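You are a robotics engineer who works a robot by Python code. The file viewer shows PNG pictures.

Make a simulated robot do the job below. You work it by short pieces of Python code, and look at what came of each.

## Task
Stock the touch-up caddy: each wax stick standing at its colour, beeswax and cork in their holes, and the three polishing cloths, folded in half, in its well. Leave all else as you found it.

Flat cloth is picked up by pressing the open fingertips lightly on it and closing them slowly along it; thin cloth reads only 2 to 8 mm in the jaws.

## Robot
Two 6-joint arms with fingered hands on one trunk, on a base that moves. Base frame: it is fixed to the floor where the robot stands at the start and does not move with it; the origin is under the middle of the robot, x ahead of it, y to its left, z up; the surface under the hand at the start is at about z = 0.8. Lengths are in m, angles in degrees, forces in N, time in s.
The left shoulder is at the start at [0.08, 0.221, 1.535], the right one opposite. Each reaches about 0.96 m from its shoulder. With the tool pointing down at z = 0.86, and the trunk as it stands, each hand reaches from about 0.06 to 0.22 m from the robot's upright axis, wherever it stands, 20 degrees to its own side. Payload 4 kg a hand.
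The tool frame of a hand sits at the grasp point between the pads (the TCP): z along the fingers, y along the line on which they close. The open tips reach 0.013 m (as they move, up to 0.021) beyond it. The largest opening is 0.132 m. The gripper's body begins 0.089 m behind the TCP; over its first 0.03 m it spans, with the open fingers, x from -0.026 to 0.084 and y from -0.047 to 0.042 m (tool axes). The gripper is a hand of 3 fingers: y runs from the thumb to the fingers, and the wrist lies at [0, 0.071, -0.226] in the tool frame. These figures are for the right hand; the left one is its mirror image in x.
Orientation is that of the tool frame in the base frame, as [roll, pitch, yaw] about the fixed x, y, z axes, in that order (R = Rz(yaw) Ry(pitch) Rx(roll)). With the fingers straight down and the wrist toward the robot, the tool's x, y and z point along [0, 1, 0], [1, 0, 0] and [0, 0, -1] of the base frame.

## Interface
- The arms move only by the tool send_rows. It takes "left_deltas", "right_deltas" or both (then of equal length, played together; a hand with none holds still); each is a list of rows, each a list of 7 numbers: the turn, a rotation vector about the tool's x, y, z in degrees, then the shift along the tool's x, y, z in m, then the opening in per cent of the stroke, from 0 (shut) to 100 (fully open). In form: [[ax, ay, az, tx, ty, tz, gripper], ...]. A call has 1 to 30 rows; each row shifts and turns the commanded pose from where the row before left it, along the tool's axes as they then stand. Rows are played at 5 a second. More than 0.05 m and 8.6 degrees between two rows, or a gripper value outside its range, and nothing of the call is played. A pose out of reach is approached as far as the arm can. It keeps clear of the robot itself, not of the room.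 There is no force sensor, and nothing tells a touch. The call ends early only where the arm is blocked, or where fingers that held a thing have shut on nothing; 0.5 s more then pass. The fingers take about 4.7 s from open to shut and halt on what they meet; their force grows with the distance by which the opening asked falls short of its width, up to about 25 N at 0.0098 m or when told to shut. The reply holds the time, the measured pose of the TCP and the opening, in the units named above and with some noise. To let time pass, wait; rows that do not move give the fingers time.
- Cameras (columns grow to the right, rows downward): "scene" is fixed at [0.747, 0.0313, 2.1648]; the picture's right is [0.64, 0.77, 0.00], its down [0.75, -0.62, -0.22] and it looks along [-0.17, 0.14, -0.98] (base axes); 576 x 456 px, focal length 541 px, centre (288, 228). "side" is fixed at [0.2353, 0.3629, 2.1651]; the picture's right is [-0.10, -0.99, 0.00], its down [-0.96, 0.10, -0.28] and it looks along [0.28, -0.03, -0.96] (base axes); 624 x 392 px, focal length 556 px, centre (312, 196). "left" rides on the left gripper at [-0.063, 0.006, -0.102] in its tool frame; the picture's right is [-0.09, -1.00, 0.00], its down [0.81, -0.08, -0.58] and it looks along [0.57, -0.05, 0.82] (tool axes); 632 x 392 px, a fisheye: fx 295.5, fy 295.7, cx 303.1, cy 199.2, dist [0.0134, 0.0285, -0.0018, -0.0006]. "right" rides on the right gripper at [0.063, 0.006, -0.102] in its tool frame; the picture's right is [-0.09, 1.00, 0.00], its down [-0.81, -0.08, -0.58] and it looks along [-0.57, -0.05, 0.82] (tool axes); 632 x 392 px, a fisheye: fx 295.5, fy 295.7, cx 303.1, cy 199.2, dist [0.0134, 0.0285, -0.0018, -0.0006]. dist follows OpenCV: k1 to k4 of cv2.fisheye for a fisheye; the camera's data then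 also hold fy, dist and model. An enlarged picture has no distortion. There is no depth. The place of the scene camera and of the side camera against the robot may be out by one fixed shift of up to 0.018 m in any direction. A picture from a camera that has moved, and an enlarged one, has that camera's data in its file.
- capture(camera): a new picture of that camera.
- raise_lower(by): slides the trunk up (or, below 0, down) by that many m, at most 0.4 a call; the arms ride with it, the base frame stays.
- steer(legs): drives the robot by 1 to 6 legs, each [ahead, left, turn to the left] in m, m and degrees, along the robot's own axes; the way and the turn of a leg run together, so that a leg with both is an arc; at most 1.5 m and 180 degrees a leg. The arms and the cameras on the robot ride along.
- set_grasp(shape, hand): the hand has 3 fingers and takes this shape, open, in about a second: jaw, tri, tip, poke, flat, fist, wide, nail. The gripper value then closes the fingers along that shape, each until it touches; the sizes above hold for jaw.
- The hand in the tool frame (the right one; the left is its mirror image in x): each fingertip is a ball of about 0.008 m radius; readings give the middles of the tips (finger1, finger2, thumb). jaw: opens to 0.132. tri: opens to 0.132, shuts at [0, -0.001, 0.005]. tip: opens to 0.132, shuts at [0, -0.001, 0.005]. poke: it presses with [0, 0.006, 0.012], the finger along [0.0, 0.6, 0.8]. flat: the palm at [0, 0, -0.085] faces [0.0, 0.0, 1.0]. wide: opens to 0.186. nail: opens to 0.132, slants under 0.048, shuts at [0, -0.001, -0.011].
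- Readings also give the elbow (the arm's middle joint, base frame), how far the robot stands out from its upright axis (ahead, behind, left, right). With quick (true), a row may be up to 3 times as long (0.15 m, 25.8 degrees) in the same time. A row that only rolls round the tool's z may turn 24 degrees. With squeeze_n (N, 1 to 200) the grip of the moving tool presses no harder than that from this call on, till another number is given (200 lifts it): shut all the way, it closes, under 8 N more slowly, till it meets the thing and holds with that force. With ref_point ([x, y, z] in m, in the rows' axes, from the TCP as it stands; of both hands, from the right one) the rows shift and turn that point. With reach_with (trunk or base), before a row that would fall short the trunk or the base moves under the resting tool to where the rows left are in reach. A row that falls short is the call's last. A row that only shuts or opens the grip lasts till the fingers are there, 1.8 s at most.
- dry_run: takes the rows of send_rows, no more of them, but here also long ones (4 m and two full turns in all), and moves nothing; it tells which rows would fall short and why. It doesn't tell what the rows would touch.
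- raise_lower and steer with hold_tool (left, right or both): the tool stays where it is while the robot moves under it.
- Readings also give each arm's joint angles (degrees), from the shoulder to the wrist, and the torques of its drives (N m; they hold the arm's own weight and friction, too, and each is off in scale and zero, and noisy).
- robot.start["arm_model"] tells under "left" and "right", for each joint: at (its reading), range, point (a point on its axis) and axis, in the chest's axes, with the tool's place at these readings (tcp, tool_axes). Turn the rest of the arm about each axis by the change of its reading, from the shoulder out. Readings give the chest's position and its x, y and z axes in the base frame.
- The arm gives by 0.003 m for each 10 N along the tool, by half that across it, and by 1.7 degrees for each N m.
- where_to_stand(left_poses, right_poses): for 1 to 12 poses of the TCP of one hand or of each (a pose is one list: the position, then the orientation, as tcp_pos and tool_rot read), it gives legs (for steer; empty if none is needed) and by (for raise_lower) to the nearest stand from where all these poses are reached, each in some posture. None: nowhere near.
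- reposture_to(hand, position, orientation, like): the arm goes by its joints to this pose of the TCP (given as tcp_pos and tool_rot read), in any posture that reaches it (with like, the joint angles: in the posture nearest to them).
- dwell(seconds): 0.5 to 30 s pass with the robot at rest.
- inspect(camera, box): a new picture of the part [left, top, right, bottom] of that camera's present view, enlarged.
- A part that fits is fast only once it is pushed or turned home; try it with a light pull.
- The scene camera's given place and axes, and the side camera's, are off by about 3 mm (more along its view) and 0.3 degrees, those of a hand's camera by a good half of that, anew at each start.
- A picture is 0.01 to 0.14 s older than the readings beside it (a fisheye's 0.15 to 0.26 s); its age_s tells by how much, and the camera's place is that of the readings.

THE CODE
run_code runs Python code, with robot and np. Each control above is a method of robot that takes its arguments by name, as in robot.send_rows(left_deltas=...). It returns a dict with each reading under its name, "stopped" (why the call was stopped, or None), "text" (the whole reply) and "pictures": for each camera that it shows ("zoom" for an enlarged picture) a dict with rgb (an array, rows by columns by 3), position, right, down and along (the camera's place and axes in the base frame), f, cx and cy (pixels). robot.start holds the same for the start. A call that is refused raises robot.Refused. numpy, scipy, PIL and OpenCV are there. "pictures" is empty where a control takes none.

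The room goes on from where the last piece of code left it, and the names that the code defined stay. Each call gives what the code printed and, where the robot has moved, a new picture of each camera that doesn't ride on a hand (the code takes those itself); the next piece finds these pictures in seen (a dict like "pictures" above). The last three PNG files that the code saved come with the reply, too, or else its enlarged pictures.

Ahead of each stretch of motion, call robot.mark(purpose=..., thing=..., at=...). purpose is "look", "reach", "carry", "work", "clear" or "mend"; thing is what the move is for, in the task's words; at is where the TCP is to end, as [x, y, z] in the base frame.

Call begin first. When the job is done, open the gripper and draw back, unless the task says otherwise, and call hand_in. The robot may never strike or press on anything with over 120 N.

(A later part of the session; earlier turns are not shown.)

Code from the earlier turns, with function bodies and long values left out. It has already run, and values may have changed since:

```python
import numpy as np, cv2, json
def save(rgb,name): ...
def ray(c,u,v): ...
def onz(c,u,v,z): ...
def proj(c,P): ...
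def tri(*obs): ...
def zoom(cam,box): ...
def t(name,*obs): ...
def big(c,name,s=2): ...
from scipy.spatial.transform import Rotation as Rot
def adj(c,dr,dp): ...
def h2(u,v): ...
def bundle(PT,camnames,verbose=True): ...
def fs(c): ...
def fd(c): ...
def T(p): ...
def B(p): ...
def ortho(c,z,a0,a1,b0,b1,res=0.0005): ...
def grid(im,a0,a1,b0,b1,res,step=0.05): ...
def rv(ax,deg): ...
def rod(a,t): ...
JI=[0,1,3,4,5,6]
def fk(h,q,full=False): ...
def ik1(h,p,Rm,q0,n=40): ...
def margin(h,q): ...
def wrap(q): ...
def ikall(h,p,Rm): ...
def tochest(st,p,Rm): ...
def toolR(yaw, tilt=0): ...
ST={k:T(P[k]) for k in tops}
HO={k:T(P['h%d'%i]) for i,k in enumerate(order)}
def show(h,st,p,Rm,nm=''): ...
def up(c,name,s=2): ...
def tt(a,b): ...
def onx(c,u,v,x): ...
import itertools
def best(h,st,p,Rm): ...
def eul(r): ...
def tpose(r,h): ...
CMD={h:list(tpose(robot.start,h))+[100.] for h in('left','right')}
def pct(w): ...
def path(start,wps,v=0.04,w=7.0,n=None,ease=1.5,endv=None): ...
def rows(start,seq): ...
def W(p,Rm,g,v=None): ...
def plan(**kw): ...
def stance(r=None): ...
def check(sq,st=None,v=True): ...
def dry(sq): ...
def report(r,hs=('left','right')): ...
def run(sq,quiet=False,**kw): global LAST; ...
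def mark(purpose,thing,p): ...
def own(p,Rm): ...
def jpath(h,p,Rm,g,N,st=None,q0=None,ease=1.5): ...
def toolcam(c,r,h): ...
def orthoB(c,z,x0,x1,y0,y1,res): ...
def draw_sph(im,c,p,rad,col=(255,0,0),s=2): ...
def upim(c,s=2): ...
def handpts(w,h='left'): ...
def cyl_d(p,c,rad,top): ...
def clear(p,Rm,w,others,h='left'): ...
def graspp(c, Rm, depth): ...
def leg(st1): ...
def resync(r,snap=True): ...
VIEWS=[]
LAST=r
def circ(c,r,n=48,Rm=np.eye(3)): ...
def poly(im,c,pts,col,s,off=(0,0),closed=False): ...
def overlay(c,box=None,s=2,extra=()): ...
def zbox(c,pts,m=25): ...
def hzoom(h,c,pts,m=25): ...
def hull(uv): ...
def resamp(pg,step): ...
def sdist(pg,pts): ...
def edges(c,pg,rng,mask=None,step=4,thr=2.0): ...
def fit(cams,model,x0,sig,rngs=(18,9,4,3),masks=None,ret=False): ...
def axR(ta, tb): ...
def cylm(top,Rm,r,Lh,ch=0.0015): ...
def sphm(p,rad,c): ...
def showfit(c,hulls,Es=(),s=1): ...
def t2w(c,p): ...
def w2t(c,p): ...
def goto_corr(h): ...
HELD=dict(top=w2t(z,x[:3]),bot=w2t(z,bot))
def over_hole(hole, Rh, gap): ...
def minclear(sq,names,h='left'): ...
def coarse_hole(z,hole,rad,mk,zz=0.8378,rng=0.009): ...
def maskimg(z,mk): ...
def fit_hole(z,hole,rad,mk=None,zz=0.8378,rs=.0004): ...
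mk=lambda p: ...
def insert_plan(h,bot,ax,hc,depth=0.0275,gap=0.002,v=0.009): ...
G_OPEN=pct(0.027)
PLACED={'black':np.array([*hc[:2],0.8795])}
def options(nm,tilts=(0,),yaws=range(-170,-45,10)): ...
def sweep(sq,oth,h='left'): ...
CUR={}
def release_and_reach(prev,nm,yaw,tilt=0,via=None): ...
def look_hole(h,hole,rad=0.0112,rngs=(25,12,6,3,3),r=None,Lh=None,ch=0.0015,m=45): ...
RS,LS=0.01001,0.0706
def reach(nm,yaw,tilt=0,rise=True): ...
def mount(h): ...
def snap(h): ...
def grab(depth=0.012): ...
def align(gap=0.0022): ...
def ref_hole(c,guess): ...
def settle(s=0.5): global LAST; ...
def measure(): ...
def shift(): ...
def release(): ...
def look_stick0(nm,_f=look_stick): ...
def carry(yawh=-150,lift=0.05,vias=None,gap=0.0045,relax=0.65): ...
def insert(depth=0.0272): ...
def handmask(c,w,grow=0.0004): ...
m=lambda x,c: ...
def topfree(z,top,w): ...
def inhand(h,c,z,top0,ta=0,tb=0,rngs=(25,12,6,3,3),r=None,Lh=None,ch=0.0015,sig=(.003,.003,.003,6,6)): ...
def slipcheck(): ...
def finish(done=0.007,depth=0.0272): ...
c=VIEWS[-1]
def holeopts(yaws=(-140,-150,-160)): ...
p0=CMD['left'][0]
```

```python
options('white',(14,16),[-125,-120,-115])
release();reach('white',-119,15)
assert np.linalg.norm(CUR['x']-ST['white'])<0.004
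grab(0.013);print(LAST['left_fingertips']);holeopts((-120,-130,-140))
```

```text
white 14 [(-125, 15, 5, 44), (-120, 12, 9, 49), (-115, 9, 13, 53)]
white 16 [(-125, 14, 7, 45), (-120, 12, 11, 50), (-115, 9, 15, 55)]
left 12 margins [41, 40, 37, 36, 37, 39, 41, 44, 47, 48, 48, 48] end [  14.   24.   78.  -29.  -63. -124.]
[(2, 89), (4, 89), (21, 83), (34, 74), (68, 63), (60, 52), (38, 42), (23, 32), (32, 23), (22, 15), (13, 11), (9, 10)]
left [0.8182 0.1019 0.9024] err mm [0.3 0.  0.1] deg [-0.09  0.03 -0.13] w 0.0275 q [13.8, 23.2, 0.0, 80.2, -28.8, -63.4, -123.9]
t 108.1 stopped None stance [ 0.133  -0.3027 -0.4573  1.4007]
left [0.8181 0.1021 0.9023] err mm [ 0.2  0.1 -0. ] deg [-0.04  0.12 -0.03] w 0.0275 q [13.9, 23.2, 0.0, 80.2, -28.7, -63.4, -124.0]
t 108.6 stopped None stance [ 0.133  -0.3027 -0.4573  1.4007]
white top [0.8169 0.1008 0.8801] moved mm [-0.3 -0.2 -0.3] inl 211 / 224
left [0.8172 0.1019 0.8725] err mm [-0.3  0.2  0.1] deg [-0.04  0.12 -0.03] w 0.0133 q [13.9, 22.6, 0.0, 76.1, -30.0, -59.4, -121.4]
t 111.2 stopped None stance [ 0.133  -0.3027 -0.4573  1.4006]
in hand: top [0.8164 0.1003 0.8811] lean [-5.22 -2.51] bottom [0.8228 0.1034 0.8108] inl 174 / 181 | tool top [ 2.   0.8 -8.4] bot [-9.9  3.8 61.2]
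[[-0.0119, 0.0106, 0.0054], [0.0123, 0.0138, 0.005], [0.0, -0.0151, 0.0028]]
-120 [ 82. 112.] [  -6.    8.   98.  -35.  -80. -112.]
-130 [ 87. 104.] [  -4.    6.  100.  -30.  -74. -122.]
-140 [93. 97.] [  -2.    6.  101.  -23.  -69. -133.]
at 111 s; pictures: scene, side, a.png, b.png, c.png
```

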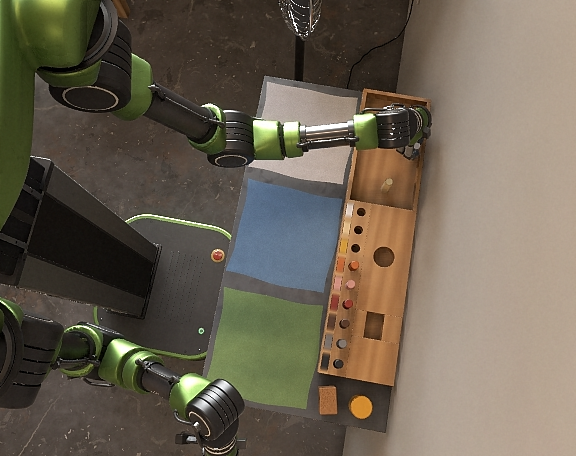

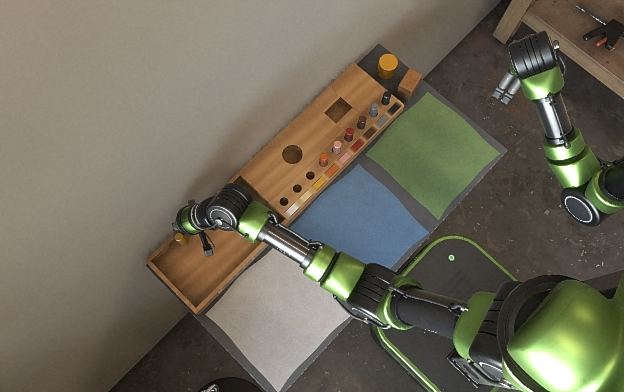

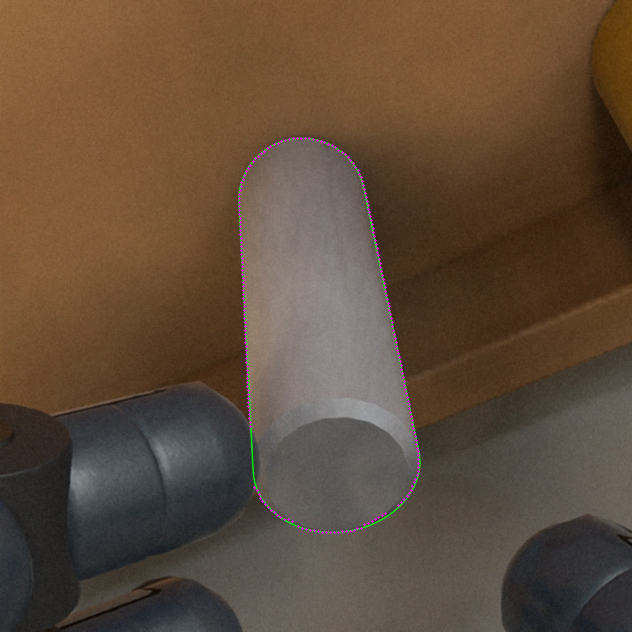

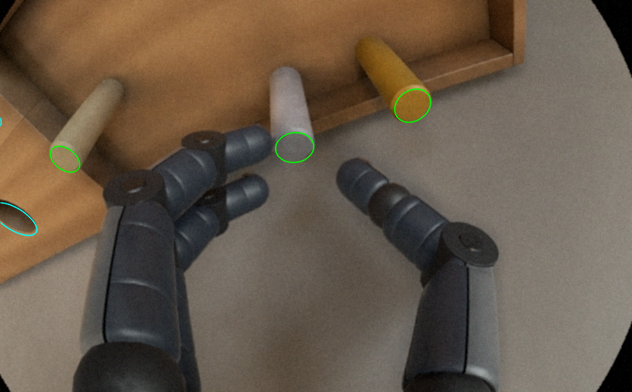

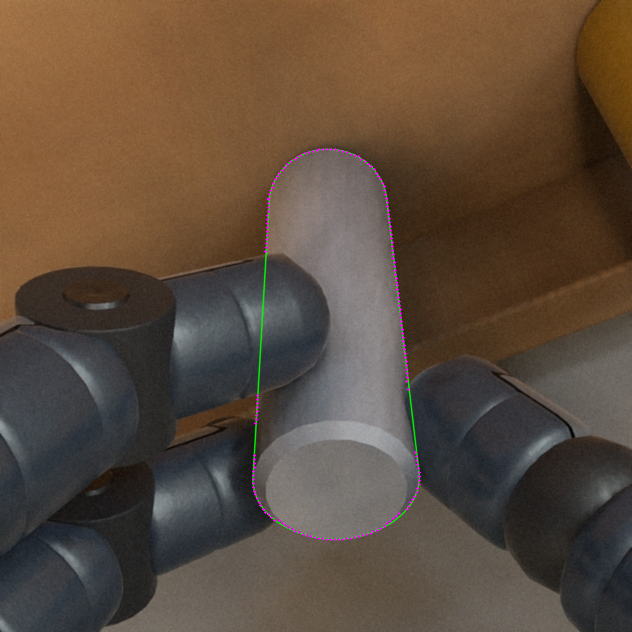

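```python
p0=CMD['left'][0]
carry(-128,vias=[(p0+[-0.003,0,0.038],0,0.022),(p0+[-0.04,-0.015,0.054],0.15,0.03),([0.722,0.02,0.927],0.6,0.04)],gap=0.006)
```

```text
left 12 margins [50, 48, 47, 44, 42, 40, 38, 35, 34, 34, 35, 35] end [  -4.    8.  104.  -30.  -80. -123.]
[35, 35, 37, 56, 52, 31, 21, 36, 60, 67, 72, 72] [11, 13, 19, 47, 73, 97, 102, 102, 102, 105, 107, 108] [0.819 0.839 0.854 0.864 0.865 0.865 0.864 0.861 0.857 0.852 0.847 0.845]
left [ 0.7104 -0.0801  0.9073] err mm [-0.6  0.   0.4] deg [-0.07  0.19  0.02] w 0.0133 q [-4.8, 7.4, 0.0, 104.8, -30.3, -80.8, -122.7]
t 114.6 stopped None stance [ 0.133  -0.3027 -0.4573  1.4007]
[[-0.0119, 0.0106, 0.0054], [0.0123, 0.0138, 0.005], [0.0006, -0.0137, 0.0031]]
in hand: top [ 0.7097 -0.0815  0.9161] lean [-1.27 -0.63] bottom [ 0.7113 -0.0808  0.8455] inl 172 / 173 | tool top [ 1.9  1.3 -8.6] bot [-9.1  2.6 61.1]
hole [ 0.7099 -0.0814  0.0113] inl 56 / 56 map diff mm [-0.4 -0.7] | bottom-hole mm [1.4 0.6 7.7]
offset mm [1.4 0.6 7.7]
at 115 s; pictures: scene, side, a.png, b.png
```

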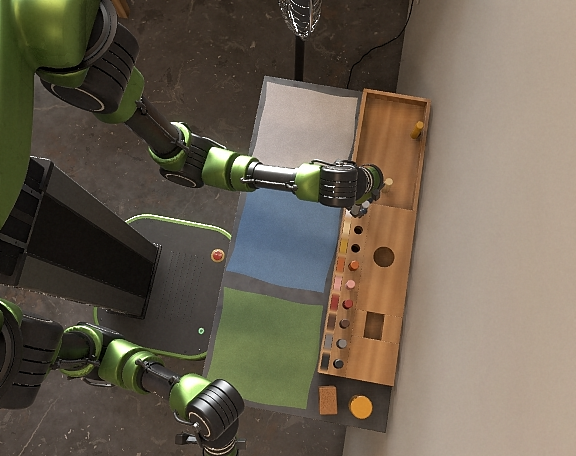

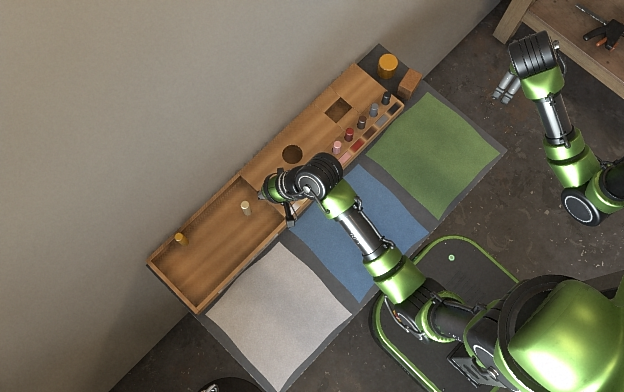

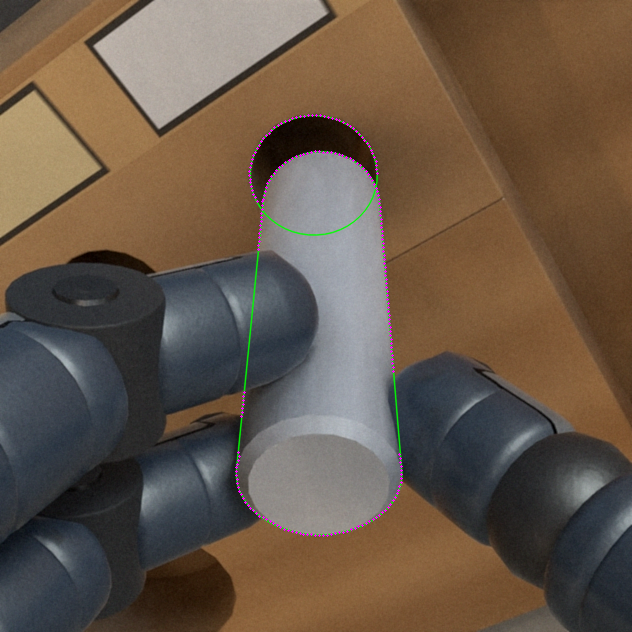

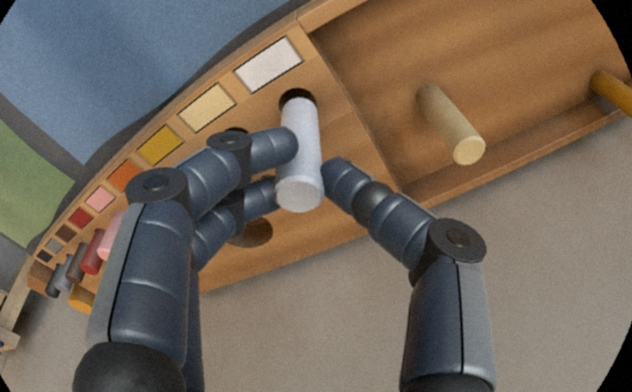

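```python
assert insert()
for k,i in(('yellow',2),('cream',1)): HO[k]=np.array([0.7102,-0.0812-0.047*i,0.8378])
options('yellow',(11,13),[-115,-110,-105])
release();reach('yellow',-111,12)
assert np.linalg.norm(CUR['x']-ST['yellow'])<0.004
grab(0.013);print(LAST['left_fingertips']);holeopts((-140,-150,-160))
```

```text
top now [ 0.7084 -0.0821  0.9011] slip mm [ 0.2 -0.1 -0.2] 84 85 w 0.0133
left [ 0.7097 -0.0805  0.8727] err mm [-0.6 -0.1  0.7] deg [-0.15  0.25  0.01] w 0.0133 q [-4.9, 6.1, 0.0, 100.4, -31.0, -76.0, -119.7]
t 117.3 stopped None stance [ 0.133  -0.3027 -0.4573  1.4007]
top now [ 0.7092 -0.0823  0.8813] slip mm [ 0.2 -0.1 -0.2] 85 85 w 0.0133
yellow 11 [(-115, 99, 9, 49), (-110, 99, 14, 53), (-105, 99, 18, 50)]
yellow 13 [(-115, 99, 11, 50), (-110, 99, 15, 54), (-105, 99, 20, 51)]
left 10 margins [39, 36, 35, 36, 38, 40, 43, 47, 49, 50] end [  19.   30.   70.  -30.  -65. -121.]
[(5, 106), (7, 106), (19, 97), (30, 83), (32, 66), (45, 50), (34, 34), (21, 21), (14, 14), (10, 12)]
left [0.8194 0.1599 0.9026] err mm [0.1 0.5 0.3] deg [ 0.02  0.2  -0.04] w 0.0269 q [18.7, 29.2, 0.0, 71.8, -29.6, -65.9, -121.6]
t 121.0 stopped None stance [ 0.133  -0.3027 -0.4573  1.4007]
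left [0.8193 0.1598 0.9022] err mm [-0.1  0.3 -0.1] deg [ 0.11  0.16 -0.02] w 0.0269 q [18.6, 29.2, 0.0, 71.8, -29.7, -65.9, -121.5]
t 121.5 stopped None stance [ 0.133  -0.3027 -0.4573  1.4007]
yellow top [0.8189 0.1577 0.8799] moved mm [ 0.3 -0.5 -0.4] inl 237 / 241
left [0.8197 0.1589 0.8719] err mm [-0.   0.1 -0.4] deg [ 0.15  0.26 -0.02] w 0.0136 q [18.5, 29.0, 0.0, 67.0, -31.0, -61.7, -118.6]
t 123.9 stopped None stance [ 0.133  -0.3027 -0.4573  1.4006]
in hand: top [0.8174 0.1568 0.8816] lean [-2.96 -2.88] bottom [0.821  0.1603 0.8112] inl 188 / 188 | tool top [ 0.4  2.2 -9.9] bot [-10.9   2.9  59.8]
[[-0.0122, 0.0139, 0.0049], [0.0124, 0.0135, 0.0054], [-0.0002, -0.0131, 0.0034]]
-140 [ 5. 94.] [ -14.    9.   97.  -28.  -75. -122.]
-150 [ 9. 87.] [ -12.    8.   98.  -22.  -71. -133.]
-160 [12. 83.] [ -11.    8.   98.  -14.  -67. -145.]
at 124 s; pictures: scene, side, a.png, b.png, c.png
```

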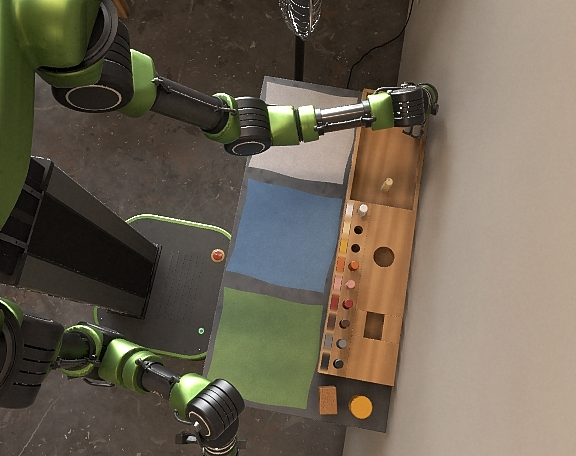

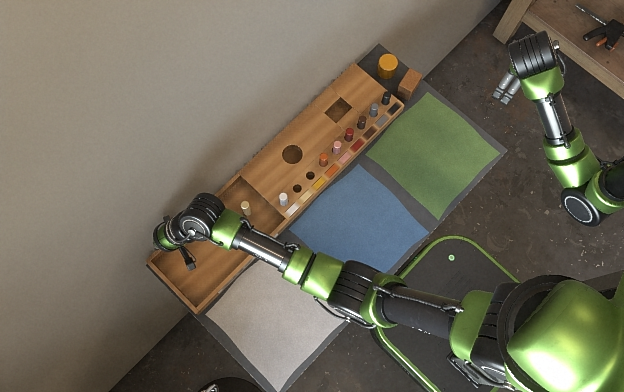

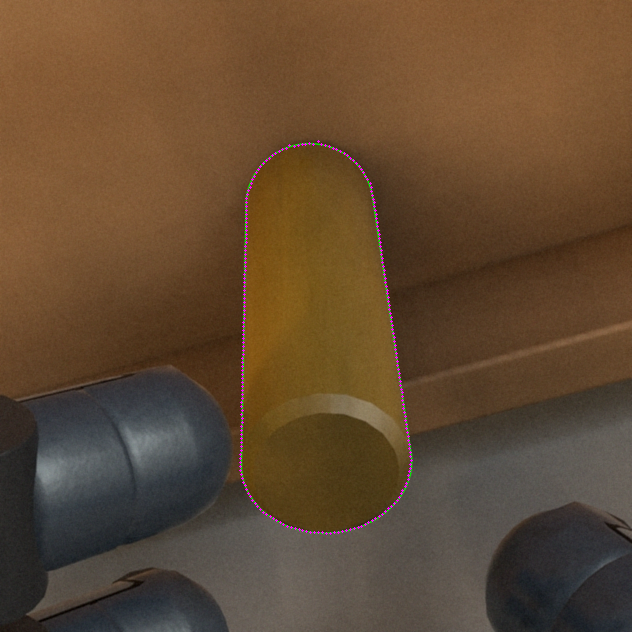

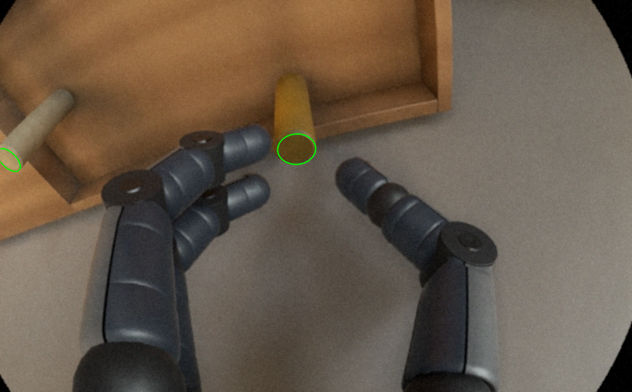

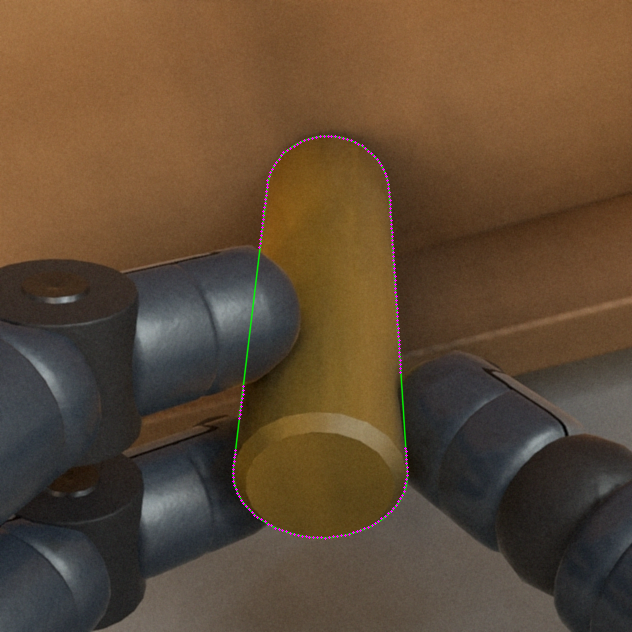

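```python
p0=CMD['left'][0]
carry(-155,vias=[(p0+[-0.003,0,0.04],0,0.022),(p0+[-0.025,-0.04,0.078],0.1,0.035),([0.755,0.0,0.965],0.45,0.045),([0.725,-0.10,0.958],0.8,0.045),([0.713,-0.155,0.935],0.97,0.035)],gap=0.0055)
```

```text
left 15 margins [53, 51, 47, 42, 39, 37, 35, 33, 31, 29, 29, 29, 31, 32, 32] end [ -12.    9.  102.  -18.  -74. -140.]
[99, 99, 99, 99, 89, 46, 23, 23, 20, 16, 38, 40, 31, 26, 26] [13, 14, 18, 29, 40, 50, 59, 68, 76, 83, 89, 88, 86, 88, 89] [0.818 0.838 0.859 0.883 0.894 0.9   0.904 0.904 0.901 0.896 0.885 0.863 0.849 0.845 0.844]
left [ 0.7129 -0.1761  0.9049] err mm [-0.4 -0.1 -0.2] deg [-0.09  0.25  0.15] w 0.0136 q [-12.1, 8.7, 0.0, 103.2, -18.0, -74.6, -140.1]
t 127.8 stopped None stance [ 0.133  -0.3027 -0.4573  1.4007]
[[-0.0122, 0.0139, 0.0049], [0.0124, 0.0135, 0.0054], [-0.0002, -0.0131, 0.0034]]
in hand: top [ 0.7099 -0.1765  0.9144] lean [-0.08 -0.05] bottom [ 0.71   -0.1764  0.8438] inl 181 / 182 | tool top [ 0.7  2.6 -9.6] bot [-10.5   2.9  60.1]
hole [ 0.7103 -0.175   0.0113] inl 56 / 56 map diff mm [0.1 0.2] | bottom-hole mm [-0.3 -1.4  6. ]
by next hole [ 0.7104 -0.1751  0.8378] 265 281
offset mm [-0.3 -1.4  6. ]
at 128 s; pictures: scene, side, a.png, b.png
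```

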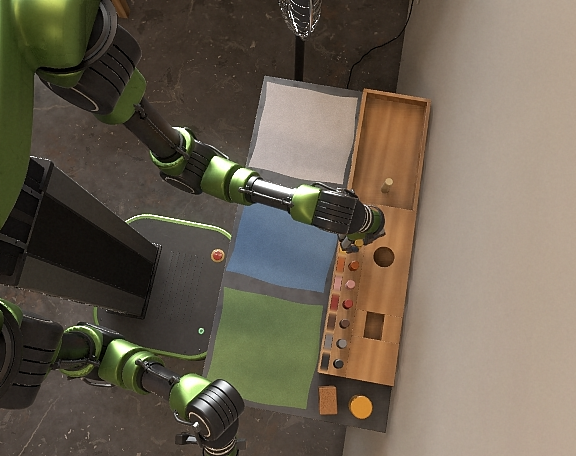

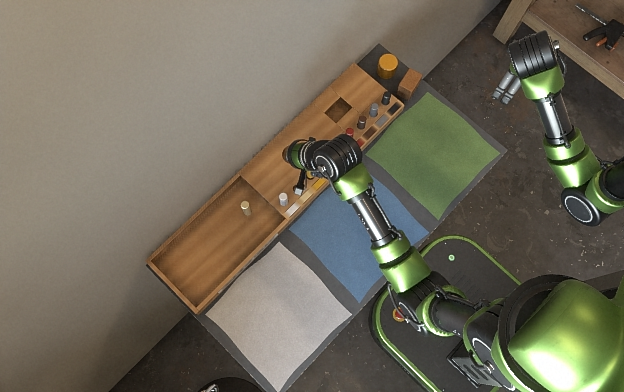

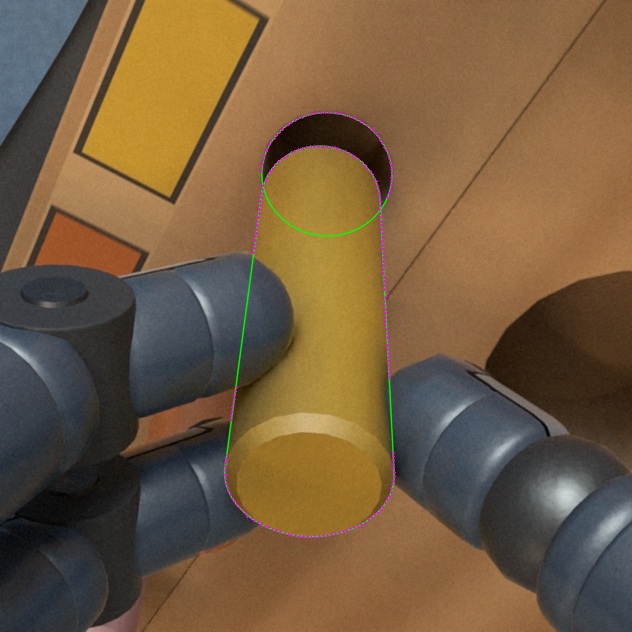

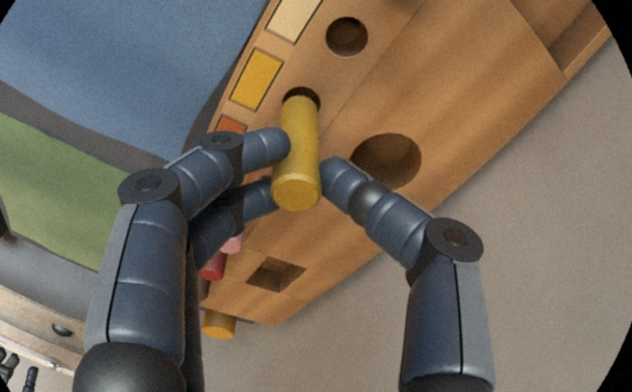

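```python
assert insert()
options('cream',(0,),[-155,-150,-145])
release();reach('cream',-150)
assert np.linalg.norm(CUR['x']-ST['cream'])<0.004
grab();print(LAST['left_fingertips']);holeopts((-150,-155,-160));p0=CMD['left'][0]
carry(-155,vias=[(p0+[0,0,0.036],0,0.022),(p0+[-0.002,-0.035,0.052],0.2,0.03),([0.75,-0.098,0.925],0.7,0.035)])
```

```text
top now [ 0.7105 -0.175   0.9014] slip mm [ 0.2 -0.1 -0.2] 85 87 w 0.0136
left [ 0.7131 -0.1746  0.8725] err mm [-0.5  0.   0.7] deg [-0.18  0.2   0.15] w 0.0136 q [-11.9, 7.6, 0.0, 99.1, -18.4, -69.6, -138.5]
t 130.3 stopped None stance [ 0.133  -0.3027 -0.4573  1.4007]
top now [ 0.7103 -0.1751  0.8821] slip mm [ 0.2 -0.1 -0.1] 85 87 w 0.0136
cream 0 [(-155, 36, 31, 12), (-150, 34, 33, 18), (-145, 34, 36, 24)]
left 8 margins [33, 32, 28, 24, 21, 19, 17, 17] end [   6.   19.   89.  -17.  -71. -155.]
[(3, 84), (6, 84), (23, 77), (33, 64), (29, 50), (20, 39), (15, 33), (13, 32)]
left [ 0.764  -0.0042  0.902 ] err mm [-0.5  0.5  0. ] deg [-0.15  0.26 -0.16] w 0.0292 q [5.4, 18.0, 0.0, 90.6, -16.5, -72.2, -155.2]
t 133.7 stopped None stance [ 0.133  -0.3027 -0.4573  1.4007]
left [ 0.7641 -0.0043  0.902 ] err mm [-0.4  0.4  0. ] deg [-0.1   0.17 -0.16] w 0.0292 q [5.4, 18.0, 0.0, 90.6, -16.5, -72.2, -155.1]
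t 134.2 stopped None stance [ 0.133  -0.3027 -0.4573  1.4007]
cream top [ 0.7631 -0.0041  0.8804] moved mm [ 0.7  0.5 -0. ] inl 214 / 239
left [ 0.7653 -0.0047  0.8728] err mm [-0.2 -0.2 -0.2] deg [-0.1   0.17 -0.16] w 0.0126 q [5.3, 17.4, 0.0, 86.6, -17.0, -67.7, -153.6]
t 136.8 stopped None stance [ 0.133  -0.3027 -0.4573  1.4006]
in hand: top [ 0.7637 -0.0047  0.8804] lean [-0.48 -1.23] bottom [ 0.7643 -0.0032  0.8098] inl 195 / 200 | tool top [-0.6  1.3 -7.6] bot [-1.5 -0.1 62.9]
[[-0.0116, 0.012, 0.0042], [0.0113, 0.0129, 0.0046], [0.0004, -0.015, 0.0031]]
-150 [10. 85.] [  -9.   11.   95.  -24.  -76. -141.]
-155 [12. 82.] [  -9.   10.   96.  -21.  -74. -146.]
-160 [14. 81.] [  -8.   10.   97.  -18.  -72. -151.]
left 10 margins [18, 17, 17, 19, 21, 22, 23, 24, 24, 25] end [  -9.   11.  100.  -21.  -78. -147.]
[75, 75, 71, 48, 29, 22, 17, 24, 27, 26] [36, 36, 36, 38, 42, 52, 81, 86, 87, 87] [0.818 0.837 0.853 0.862 0.862 0.862 0.856 0.85  0.845 0.843]
left [ 0.7116 -0.1289  0.906 ] err mm [-0.5  0.  -0.3] deg [-0.14  0.06 -0.06] w 0.0122 q [-9.2, 10.9, 0.0, 101.3, -21.1, -78.9, -147.3]
t 140.0 stopped None stance [ 0.133  -0.3027 -0.4573  1.4007]
[[-0.0114, 0.0112, 0.0049], [0.0127, 0.0118, 0.0043], [0.0005, -0.0162, 0.0037]]
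in hand: top [ 0.7105 -0.1284  0.9139] lean [0.33 1.24] bottom [ 0.7101 -0.1299  0.8433] inl 180 / 184 | tool top [-0.9  0.7 -7.9] bot [-0.3  0.7 62.7]
hole [ 0.7105 -0.1283  0.0113] inl 62 / 62 map diff mm [ 0.1 -0.2] | bottom-hole mm [-0.4 -1.7  5.5]
offset mm [-0.4 -1.7  5.5]
at 140 s; pictures: scene, side, c.png, a.png, b.png
```

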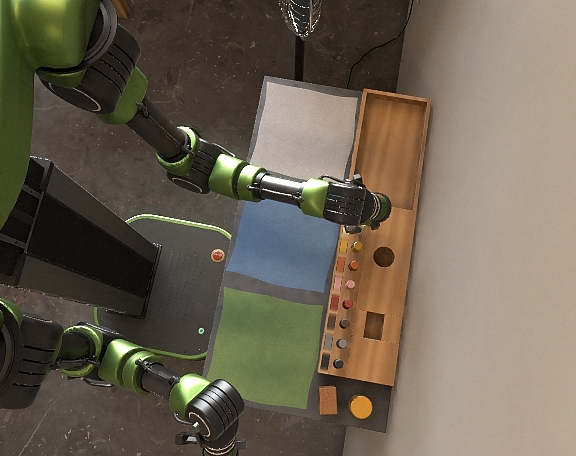

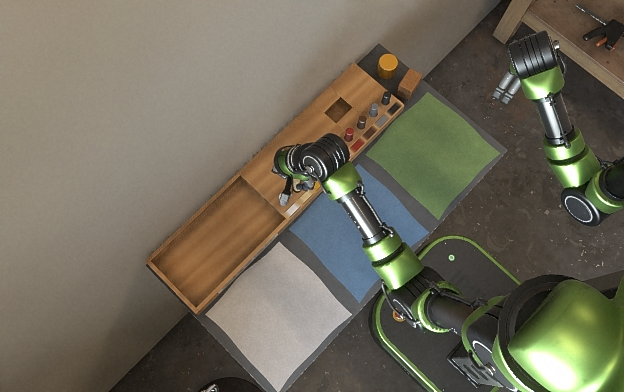

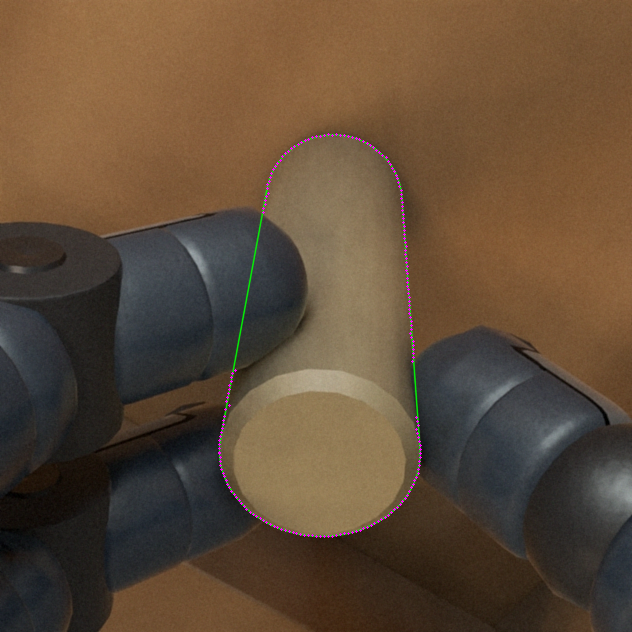

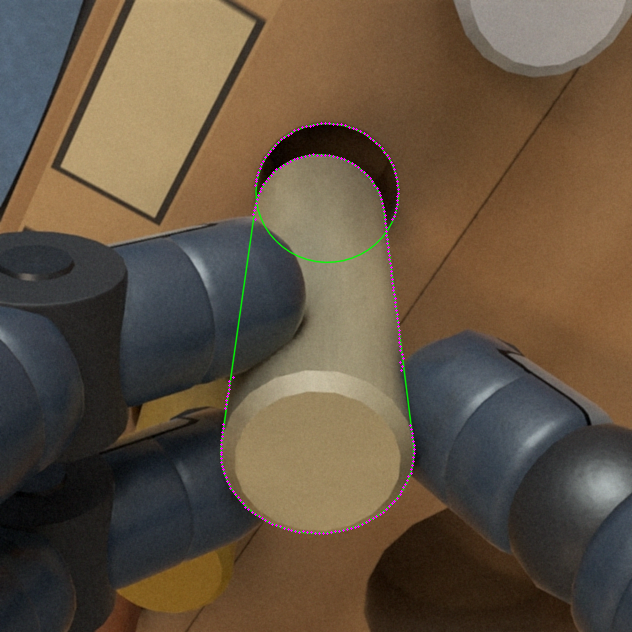

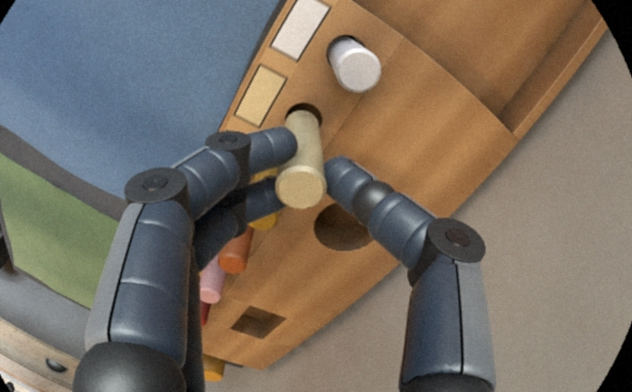

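```python
print(insert())
BW=np.array([0.7801,-0.5476,0.8495]);BH=np.array([0.7828,-0.1843,0.8378]);CK=np.array([0.7017,-0.5468,0.8519]);CH=np.array([0.7828,-0.3535,0.8378])
sticks=list(PLACED.values())
for nm,p,w,yt in [('bw',[*BW[:2],0.846],0.064,[(120,0),(130,0),(140,0)]),('bh',[*BH[:2],0.857],0.058,[(120,0),(130,0),(135,0),(140,0),(130,6),(140,6)]),('ck',[*CK[:2],0.848],0.075,[(101.8,8)]),('ch',[*CH[:2],0.858],0.07,[(90,6),(90,8),(90,10)])]:
    for yw,tl in yt:
        Rm=toolR(yw,tl);s=[q for q in ikall('right',*tochest(stance(),p,Rm)) if q[5]<0]
        print(nm,yw,tl,np.round(np.array(clear(np.array(p),Rm,w,sticks,'right'))*1000),np.round(s[0][JI]) if s else None)
```

```text
top now [ 0.711  -0.1269  0.9017] slip mm [0.  0.1 0.2] 104 105 w 0.0122
left [ 0.7118 -0.1278  0.8739] err mm [-0.6  0.   0.3] deg [-0.05  0.1  -0.06] w 0.0122 q [-9.1, 9.8, 0.0, 97.3, -21.4, -74.1, -145.5]
t 142.5 stopped None stance [ 0.133  -0.3027 -0.4573  1.4007]
top now [ 0.7106 -0.127   0.8819] slip mm [0.  0.1 0.2] 106 108 w 0.0122
True
bw 120 0 [40. 32.] [  -5.   25.   70.  -36.  -78. -114.]
bw 130 0 [42. 25.] [  -4.   23.   73.  -33.  -73. -123.]
bw 140 0 [40. 18.] [  -3.   22.   75.  -28.  -68. -134.]
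bh 120 0 [21. 29.] None
bh 130 0 [18. 23.] None
bh 135 0 [14. 19.] None
bh 140 0 [10. 16.] None
bh 130 6 [15. 28.] [-38.  54.  19. -46. -73. -76.]
bh 140 6 [ 7. 21.] [-38.  47.  33. -45. -72. -89.]
ck 101.8 8 [ 17. 128.] [ -7.  11.  90. -41. -89. -97.]
ch 90 6 [40. 31.] [ -24.   38.   50.  -39. -100.  -67.]
ch 90 8 [39. 39.] [-25.  36.  53. -40. -99. -66.]
ch 90 10 [38. 46.] [-25.  35.  56. -40. -99. -65.]
at 143 s; pictures: scene, side, c.png
```

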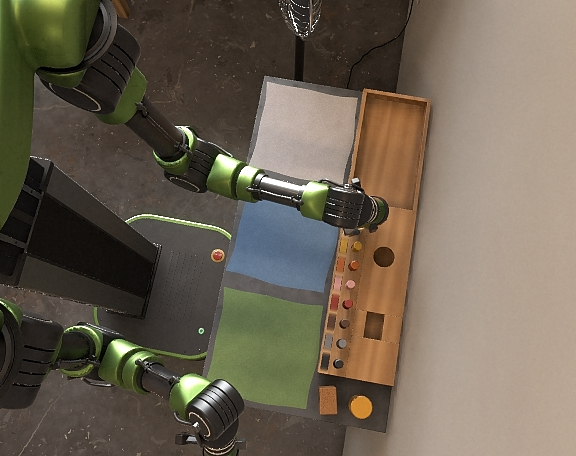

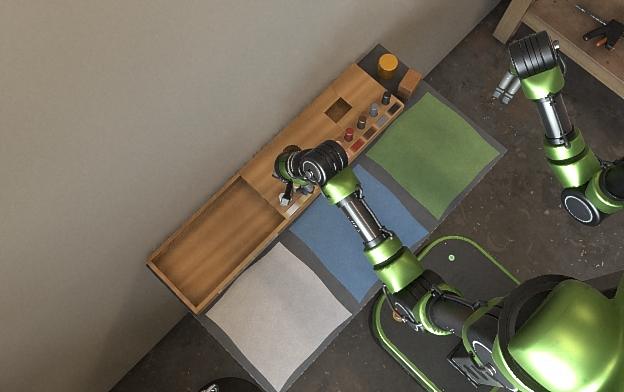

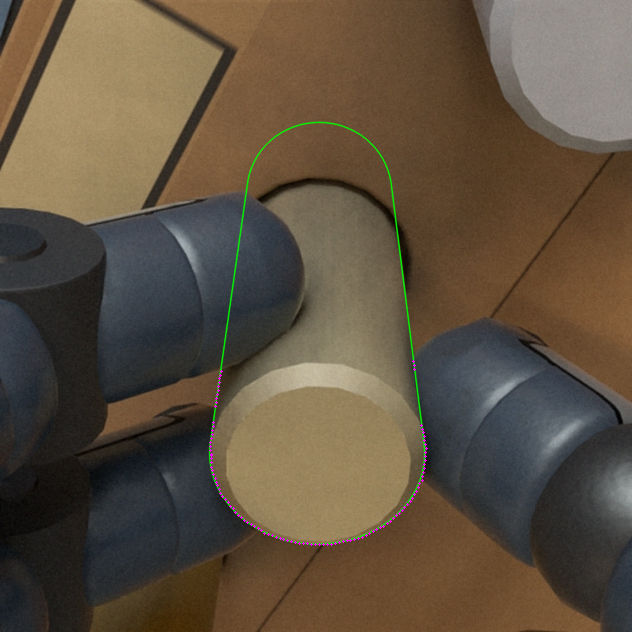

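```python
def mg(h,st,p,Rm):
    s=[q for q in ikall(h,*tochest(st,p,Rm)) if q[5]<0]
    return int(round(min(margin(h,s[0]),s[0][3]-22))) if s else -99
def clothm(st,bc):
    return [min(mg('left',st,[0.53,bc+0.103,z],toolR(0,tl)),mg('right',st,[0.53,bc-0.103,z],toolR(0,tl))) for z,tl in((0.812,0),(0.88,15),(0.975,35))]
def wellm(st):
    return [min(mg('left',st,[a,0.198,z],toolR(0,tl)),mg('right',st,[a,-0.008,z],toolR(0,tl))) for a,z,tl in((0.53,0.975,35),(0.66,0.975,35),(0.80,0.975,35),(0.81,0.935,35),(0.76,0.87,35),(0.715,0.835,35))]
for a,z in itertools.product((0.135,0.18,0.22),(1.50,1.54,1.575)):
  for b in(-0.10,-0.04):
    st=(a,b,0,z)
    print(st,'white',clothm(st,0.12),'blue',clothm(st,-0.165),'green@-.25',clothm((a,-0.25,0,z),-0.452),'well',wellm(st),'wax',[mg('right',st,[*BW[:2],0.846],toolR(130)),mg('right',st,[*BH[:2],0.857],toolR(130)),mg('right',st,[*CK[:2],0.848],toolR(102,8)),mg('right',st,[*CH[:2],0.858],toolR(90,8))])
```

```text
(0.135, -0.1, 0, 1.5) white [-4, -4, 2] blue [-6, -5, 2] green@-.25 [-5, -4, 2] well [2, 1, 9, 16, 18, 23] wax [20, 19, 46, 27]
(0.135, -0.04, 0, 1.5) white [-6, -5, 3] blue [-6, -5, 2] green@-.25 [-5, -4, 2] well [2, 1, 8, 15, 23, 26] wax [6, 27, 40, 27]
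(0.135, -0.1, 0, 1.54) white [-5, 3, 9] blue [2, 2, 9] green@-.25 [2, 2, 9] well [9, 8, 15, -99, -99, 1] wax [-99, -99, 35, 11]
(0.135, -0.04, 0, 1.54) white [2, 2, 9] blue [1, 2, 9] green@-.25 [2, 2, 9] well [9, 8, 15, 19, 18, 22] wax [-99, 11, 28, 11]
(0.135, -0.1, 0, 1.575) white [-99, 9, 15] blue [9, 8, 15] green@-.25 [-99, 8, 15] well [15, 14, 9, -99, -99, -99] wax [-99, -99, 24, -99]
(0.135, -0.04, 0, 1.575) white [-4, 8, 15] blue [9, 7, 15] green@-.25 [-99, 8, 15] well [15, 14, 21, 2, -99, 0] wax [-99, -99, 13, -99]
(0.18, -0.1, 0, 1.5) white [-5, -3, 4] blue [-6, -4, 3] green@-.25 [-6, -4, 4] well [3, 1, 5, 12, 21, 25] wax [34, 36, 55, 33]
(0.18, -0.04, 0, 1.5) white [-6, -4, 3] blue [-7, -4, 3] green@-.25 [-6, -4, 4] well [3, 1, 5, 12, 20, 25] wax [28, 41, 50, 38]
(0.18, -0.1, 0, 1.54) white [2, 4, 11] blue [1, 3, 10] green@-.25 [1, 3, 10] well [10, 8, 12, 19, 21, 23] wax [23, 23, 46, 31]
(0.18, -0.04, 0, 1.54) white [1, 3, 10] blue [0, 2, 10] green@-.25 [1, 3, 10] well [9, 8, 11, 19, 27, 32] wax [12, 31, 40, 31]
(0.18, -0.1, 0, 1.575) white [-99, 9, 16] blue [7, 8, 16] green@-.25 [7, 9, 16] well [16, 14, 18, 11, 1, 3] wax [5, 5, 37, 18]
(0.18, -0.04, 0, 1.575) white [7, 8, 15] blue [7, 8, 15] green@-.25 [7, 9, 16] well [15, 13, 17, 25, 22, 23] wax [-99, 17, 29, 18]
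(0.22, -0.1, 0, 1.5) white [-5, -2, 4] blue [-6, -3, 5] green@-.25 [-5, -2, 4] well [4, 1, 3, 10, 19, 24] wax [31, 40, 56, 31]
(0.22, -0.04, 0, 1.5) white [-6, -3, 3] blue [-7, -3, 4] green@-.25 [-5, -2, 4] well [3, 1, 3, 10, 19, 24] wax [24, 43, 53, 36]
(0.22, -0.1, 0, 1.54) white [2, 5, 11] blue [1, 4, 12] green@-.25 [1, 4, 10] well [10, 8, 10, 17, 26, 31] wax [35, 36, 54, 36]
(0.22, -0.04, 0, 1.54) white [1, 4, 10] blue [0, 4, 10] green@-.25 [1, 4, 10] well [10, 8, 9, 16, 26, 31] wax [28, 42, 48, 41]
(0.22, -0.1, 0, 1.575) white [9, 11, 16] blue [7, 10, 17] green@-.25 [8, 10, 16] well [16, 14, 15, 23, 21, 21] wax [25, 25, 45, 32]
(0.22, -0.04, 0, 1.575) white [7, 10, 16] blue [6, 9, 16] green@-.25 [8, 10, 16] well [16, 14, 15, 22, 32, 33] wax [13, 32, 39, 33]
at 143 s; pictures: none, as the robot has not moved
```

```python
release();p0,R0,_=CMD['left'];pp=np.array([0.48,-0.07,0.945])
sq=plan(left=[W(p0+[0,0,0.026],R0,G_OPEN,0.02),W(p0+[-0.03,0.005,0.05],toolR(-151),G_OPEN,0.03),W(pp,toolR(-115),pct(0.045),0.045)])
check(sq);print(sweep(sq,sticks))
mark('clear','cream wax stick',pp);run(sq)
mark('reach','beeswax',[0.592,-0.432,0.982])
r=robot.raise_lower(by=0.174,hold_tool='both');LAST=r;report(r)
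lg=leg((0.225,-0.10,0));print(lg)
r=robot.steer(legs=[lg]);LAST=r;print(r['text']);print(stance())
zs=zoom('scene',[305,190,415,390]);big(zs,'a.png')
```

```text
left 10 margins [26, 25, 26, 28, 27, 23, 19, 15, 11, 10] end [ -11.  -17.  137.  -40. -105. -119.]
[(5, 82), (9, 82), (23, 96), (37, 125), (54, 155), (79, 189), (99, 229), (99, 274), (99, 316), (99, 332)]
left [ 0.4802 -0.0692  0.9459] err mm [0.2 0.8 0.9] deg [ 0.01 -0.22 -0.16] w 0.0432 q [-12.2, -17.3, 0.0, 137.7, -40.7, -105.3, -118.9]
t 146.2 stopped None stance [ 0.133  -0.3027 -0.4573  1.4007]
left [ 0.4795 -0.0697  0.9452] err mm [-0.5  0.3  0.2] deg [ 0.   -0.   -0.16] w 0.0432 q [-12.3, -21.5, 0.0, 111.4, -39.4, -82.0, -99.4]
right [ 0.4994 -0.6355  0.9814] err mm [-0.8  0.  -0.4] deg [-0.33  0.15  0.1 ] w 0.0748 q [8.2, -15.7, 0.0, 113.0, -38.1, -84.1, -108.9]
t 149.2 stopped None stance [ 0.133  -0.3027 -0.4573  1.5725]
[0.09122519200150205, 0.2030915300529667, 0.45727270093440353]
time_s: 151.6
left_tcp_pos: [0.3453, 0.4738, 0.9448]
left_tool_rot: [179.9, 0.0, 15.7]
left_gripper_width: 0.0432
left_shape: jaw
left_fingertips: [[-0.0119, 0.0302, 0.0056], [0.0123, 0.0299, 0.0048], [-0.0003, -0.0305, 0.0039]]
left_joint angles: [-12.2, -21.5, 0.0, 111.4, -39.4, -81.9, -99.5]
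left_joint torques: [0.69, 2.26, 0.25, 7.18, -0.41, 0.11, -0.1]
left_elbow: [0.063, 0.242, 1.21]
right_tcp_pos: [0.7306, 0.0586, 0.9824]
right_tool_rot: [-179.7, -0.2, -129.5]
right_gripper_width: 0.0748
right_shape: jaw
right_fingertips: [[0.0115, 0.0456, 0.005], [-0.0117, 0.0458, 0.0048], [-0.0006, -0.046, 0.0037]]
right_joint angles: [8.2, -15.7, 0.0, 113.1, -38.1, -84.2, -108.9]
right_joint torques: [-1.08, 4.13, 0.8, 7.68, -0.68, 0.04, -0.1]
right_elbow: [0.384, -0.081, 1.201]
trunk travel left (down, up): [-0.825, 0.015]
robot x, y, heading: [0.2345, 0.072, 40.4]
stands out: [0.41, 0.29, 0.31, 0.4]
chest position: [0.2354, 0.0735, 1.5725]
chest axes: [[0.7619, 0.6477, -0.0014], [-0.6477, 0.7619, -0.0014], [0.0001, 0.002, 1.0]]
(np.float64(0.22548668184873477), np.float64(-0.09659195778556029), np.float64(0.1427272990655979), 1.5725)
at 152 s; pictures: scene, side, a.png
```

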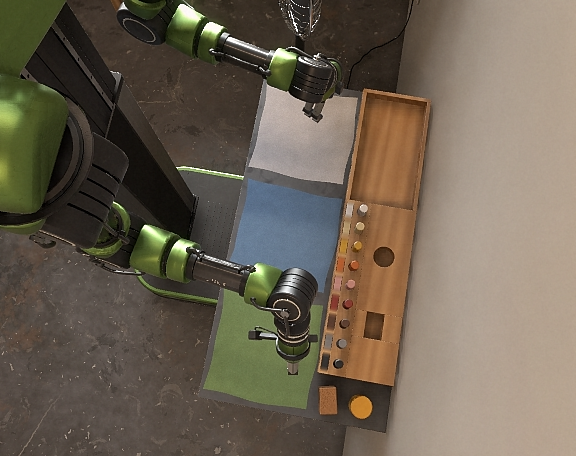

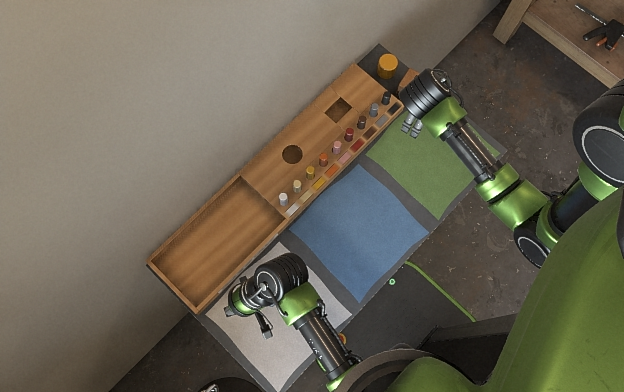

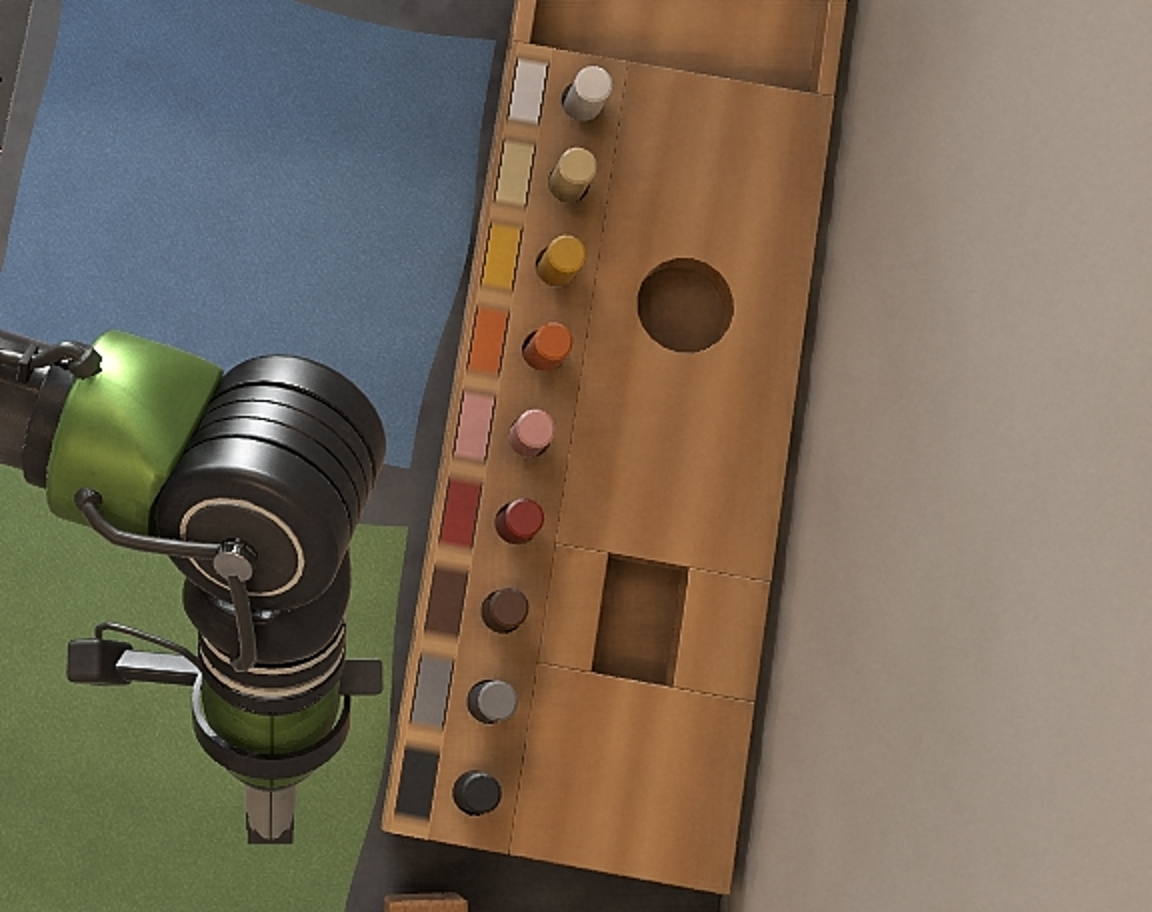

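```python
def after_steer(st0):
    st1=stance();Rz=rv([0,0,1],st1[2]-st0[2])
    for h in CMD:
        CMD[h][0]=np.array([st1[0],st1[1],0])+Rz@(CMD[h][0]-[st0[0],st0[1],0]);CMD[h][1]=Rz@CMD[h][1]
    report(LAST)
after_steer((0.13297,-0.30273,-0.4573))
def settle(s=0.5,hs=('right',)):
    global LAST
    LAST=robot.dwell(seconds=s);report(LAST,hs)
Rg=toolR(128);GB=pct(0.064)
BW=np.array([0.7795,-0.5450,0.8495]);pg=BW-[0,0,0.0085]-Rg@[0,0,0.0045];ph=pg+[0,0,0.028]
sq=plan(right=[W(ph+[-0.03,0.015,0.035],toolR(123),GB,0.04),W(ph,Rg,GB,0.018)]);check(sq);print(sweep(sq,sticks,'right'))
mark('reach','beeswax',pg);run(sq,quiet=True);settle()
c=snap('right');RB,LB=0.025,0.050
z=hzoom('right',c,[BW,BW-[0,0,0.05]],75)
m=lambda x,c:cylm(x[:3],np.eye(3),x[3],x[4],0.002)
x,inf=fit([z],m,[*BW,RB,LB],[.004,.004,.0002,.0005,.002],(35,18,8,4,3),[handmask(z,LAST['right_gripper_width'],0.0015)]);print(x,inf['inl'],inf['n'],LAST['right_fingertips'])
tips=np.array(LAST['right_fingertips'])
save(showfit(z,[m(x,z)]+[sphm(t2w(z,p),0.008,z) for p in tips],inf['E'],2),'a.png');save(overlay(c,s=1),'b.png')
```

```text
left [0.5697 0.1384 0.9448] err mm [-0.4 -1.3 -0.2] deg [-0.09  0.04 -0.16] w 0.0432 q [-12.2, -21.5, 0.0, 111.4, -39.4, -81.9, -99.5]
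right [ 0.5954 -0.4274  0.9824] err mm [-0.8 -1.9  0.6] deg [-0.33  0.14  0.1 ] w 0.0748 q [8.2, -15.7, 0.0, 113.1, -38.1, -84.2, -108.9]
t 151.6 stopped None stance [ 0.2255 -0.0966  0.1427  1.5725]
right 10 margins [33, 39, 45, 45, 42, 40, 39, 38, 38, 38] end [  22.   17.   58.  -29.  -43. -134.]
[(99, 196), (90, 168), (65, 136), (44, 108), (32, 85), (32, 66), (37, 50), (42, 37), (45, 29), (45, 27)]
right [ 0.778  -0.5486  0.8736] err mm [-1.5 -3.6  0.1] deg [-0.12  0.16  0.24] w 0.0639 q [22.1, 16.0, 0.0, 59.5, -28.1, -43.0, -135.1]
t 154.6 stopped None stance [ 0.2254 -0.0967  0.1427  1.5725]
[ 0.78   -0.5459  0.8495  0.0253  0.0506] 275 275 [[0.0115, 0.0399, 0.0056], [-0.0121, 0.0393, 0.0042], [0.0003, -0.0414, 0.0045]]
at 155 s; pictures: scene, side, a.png, b.png
```

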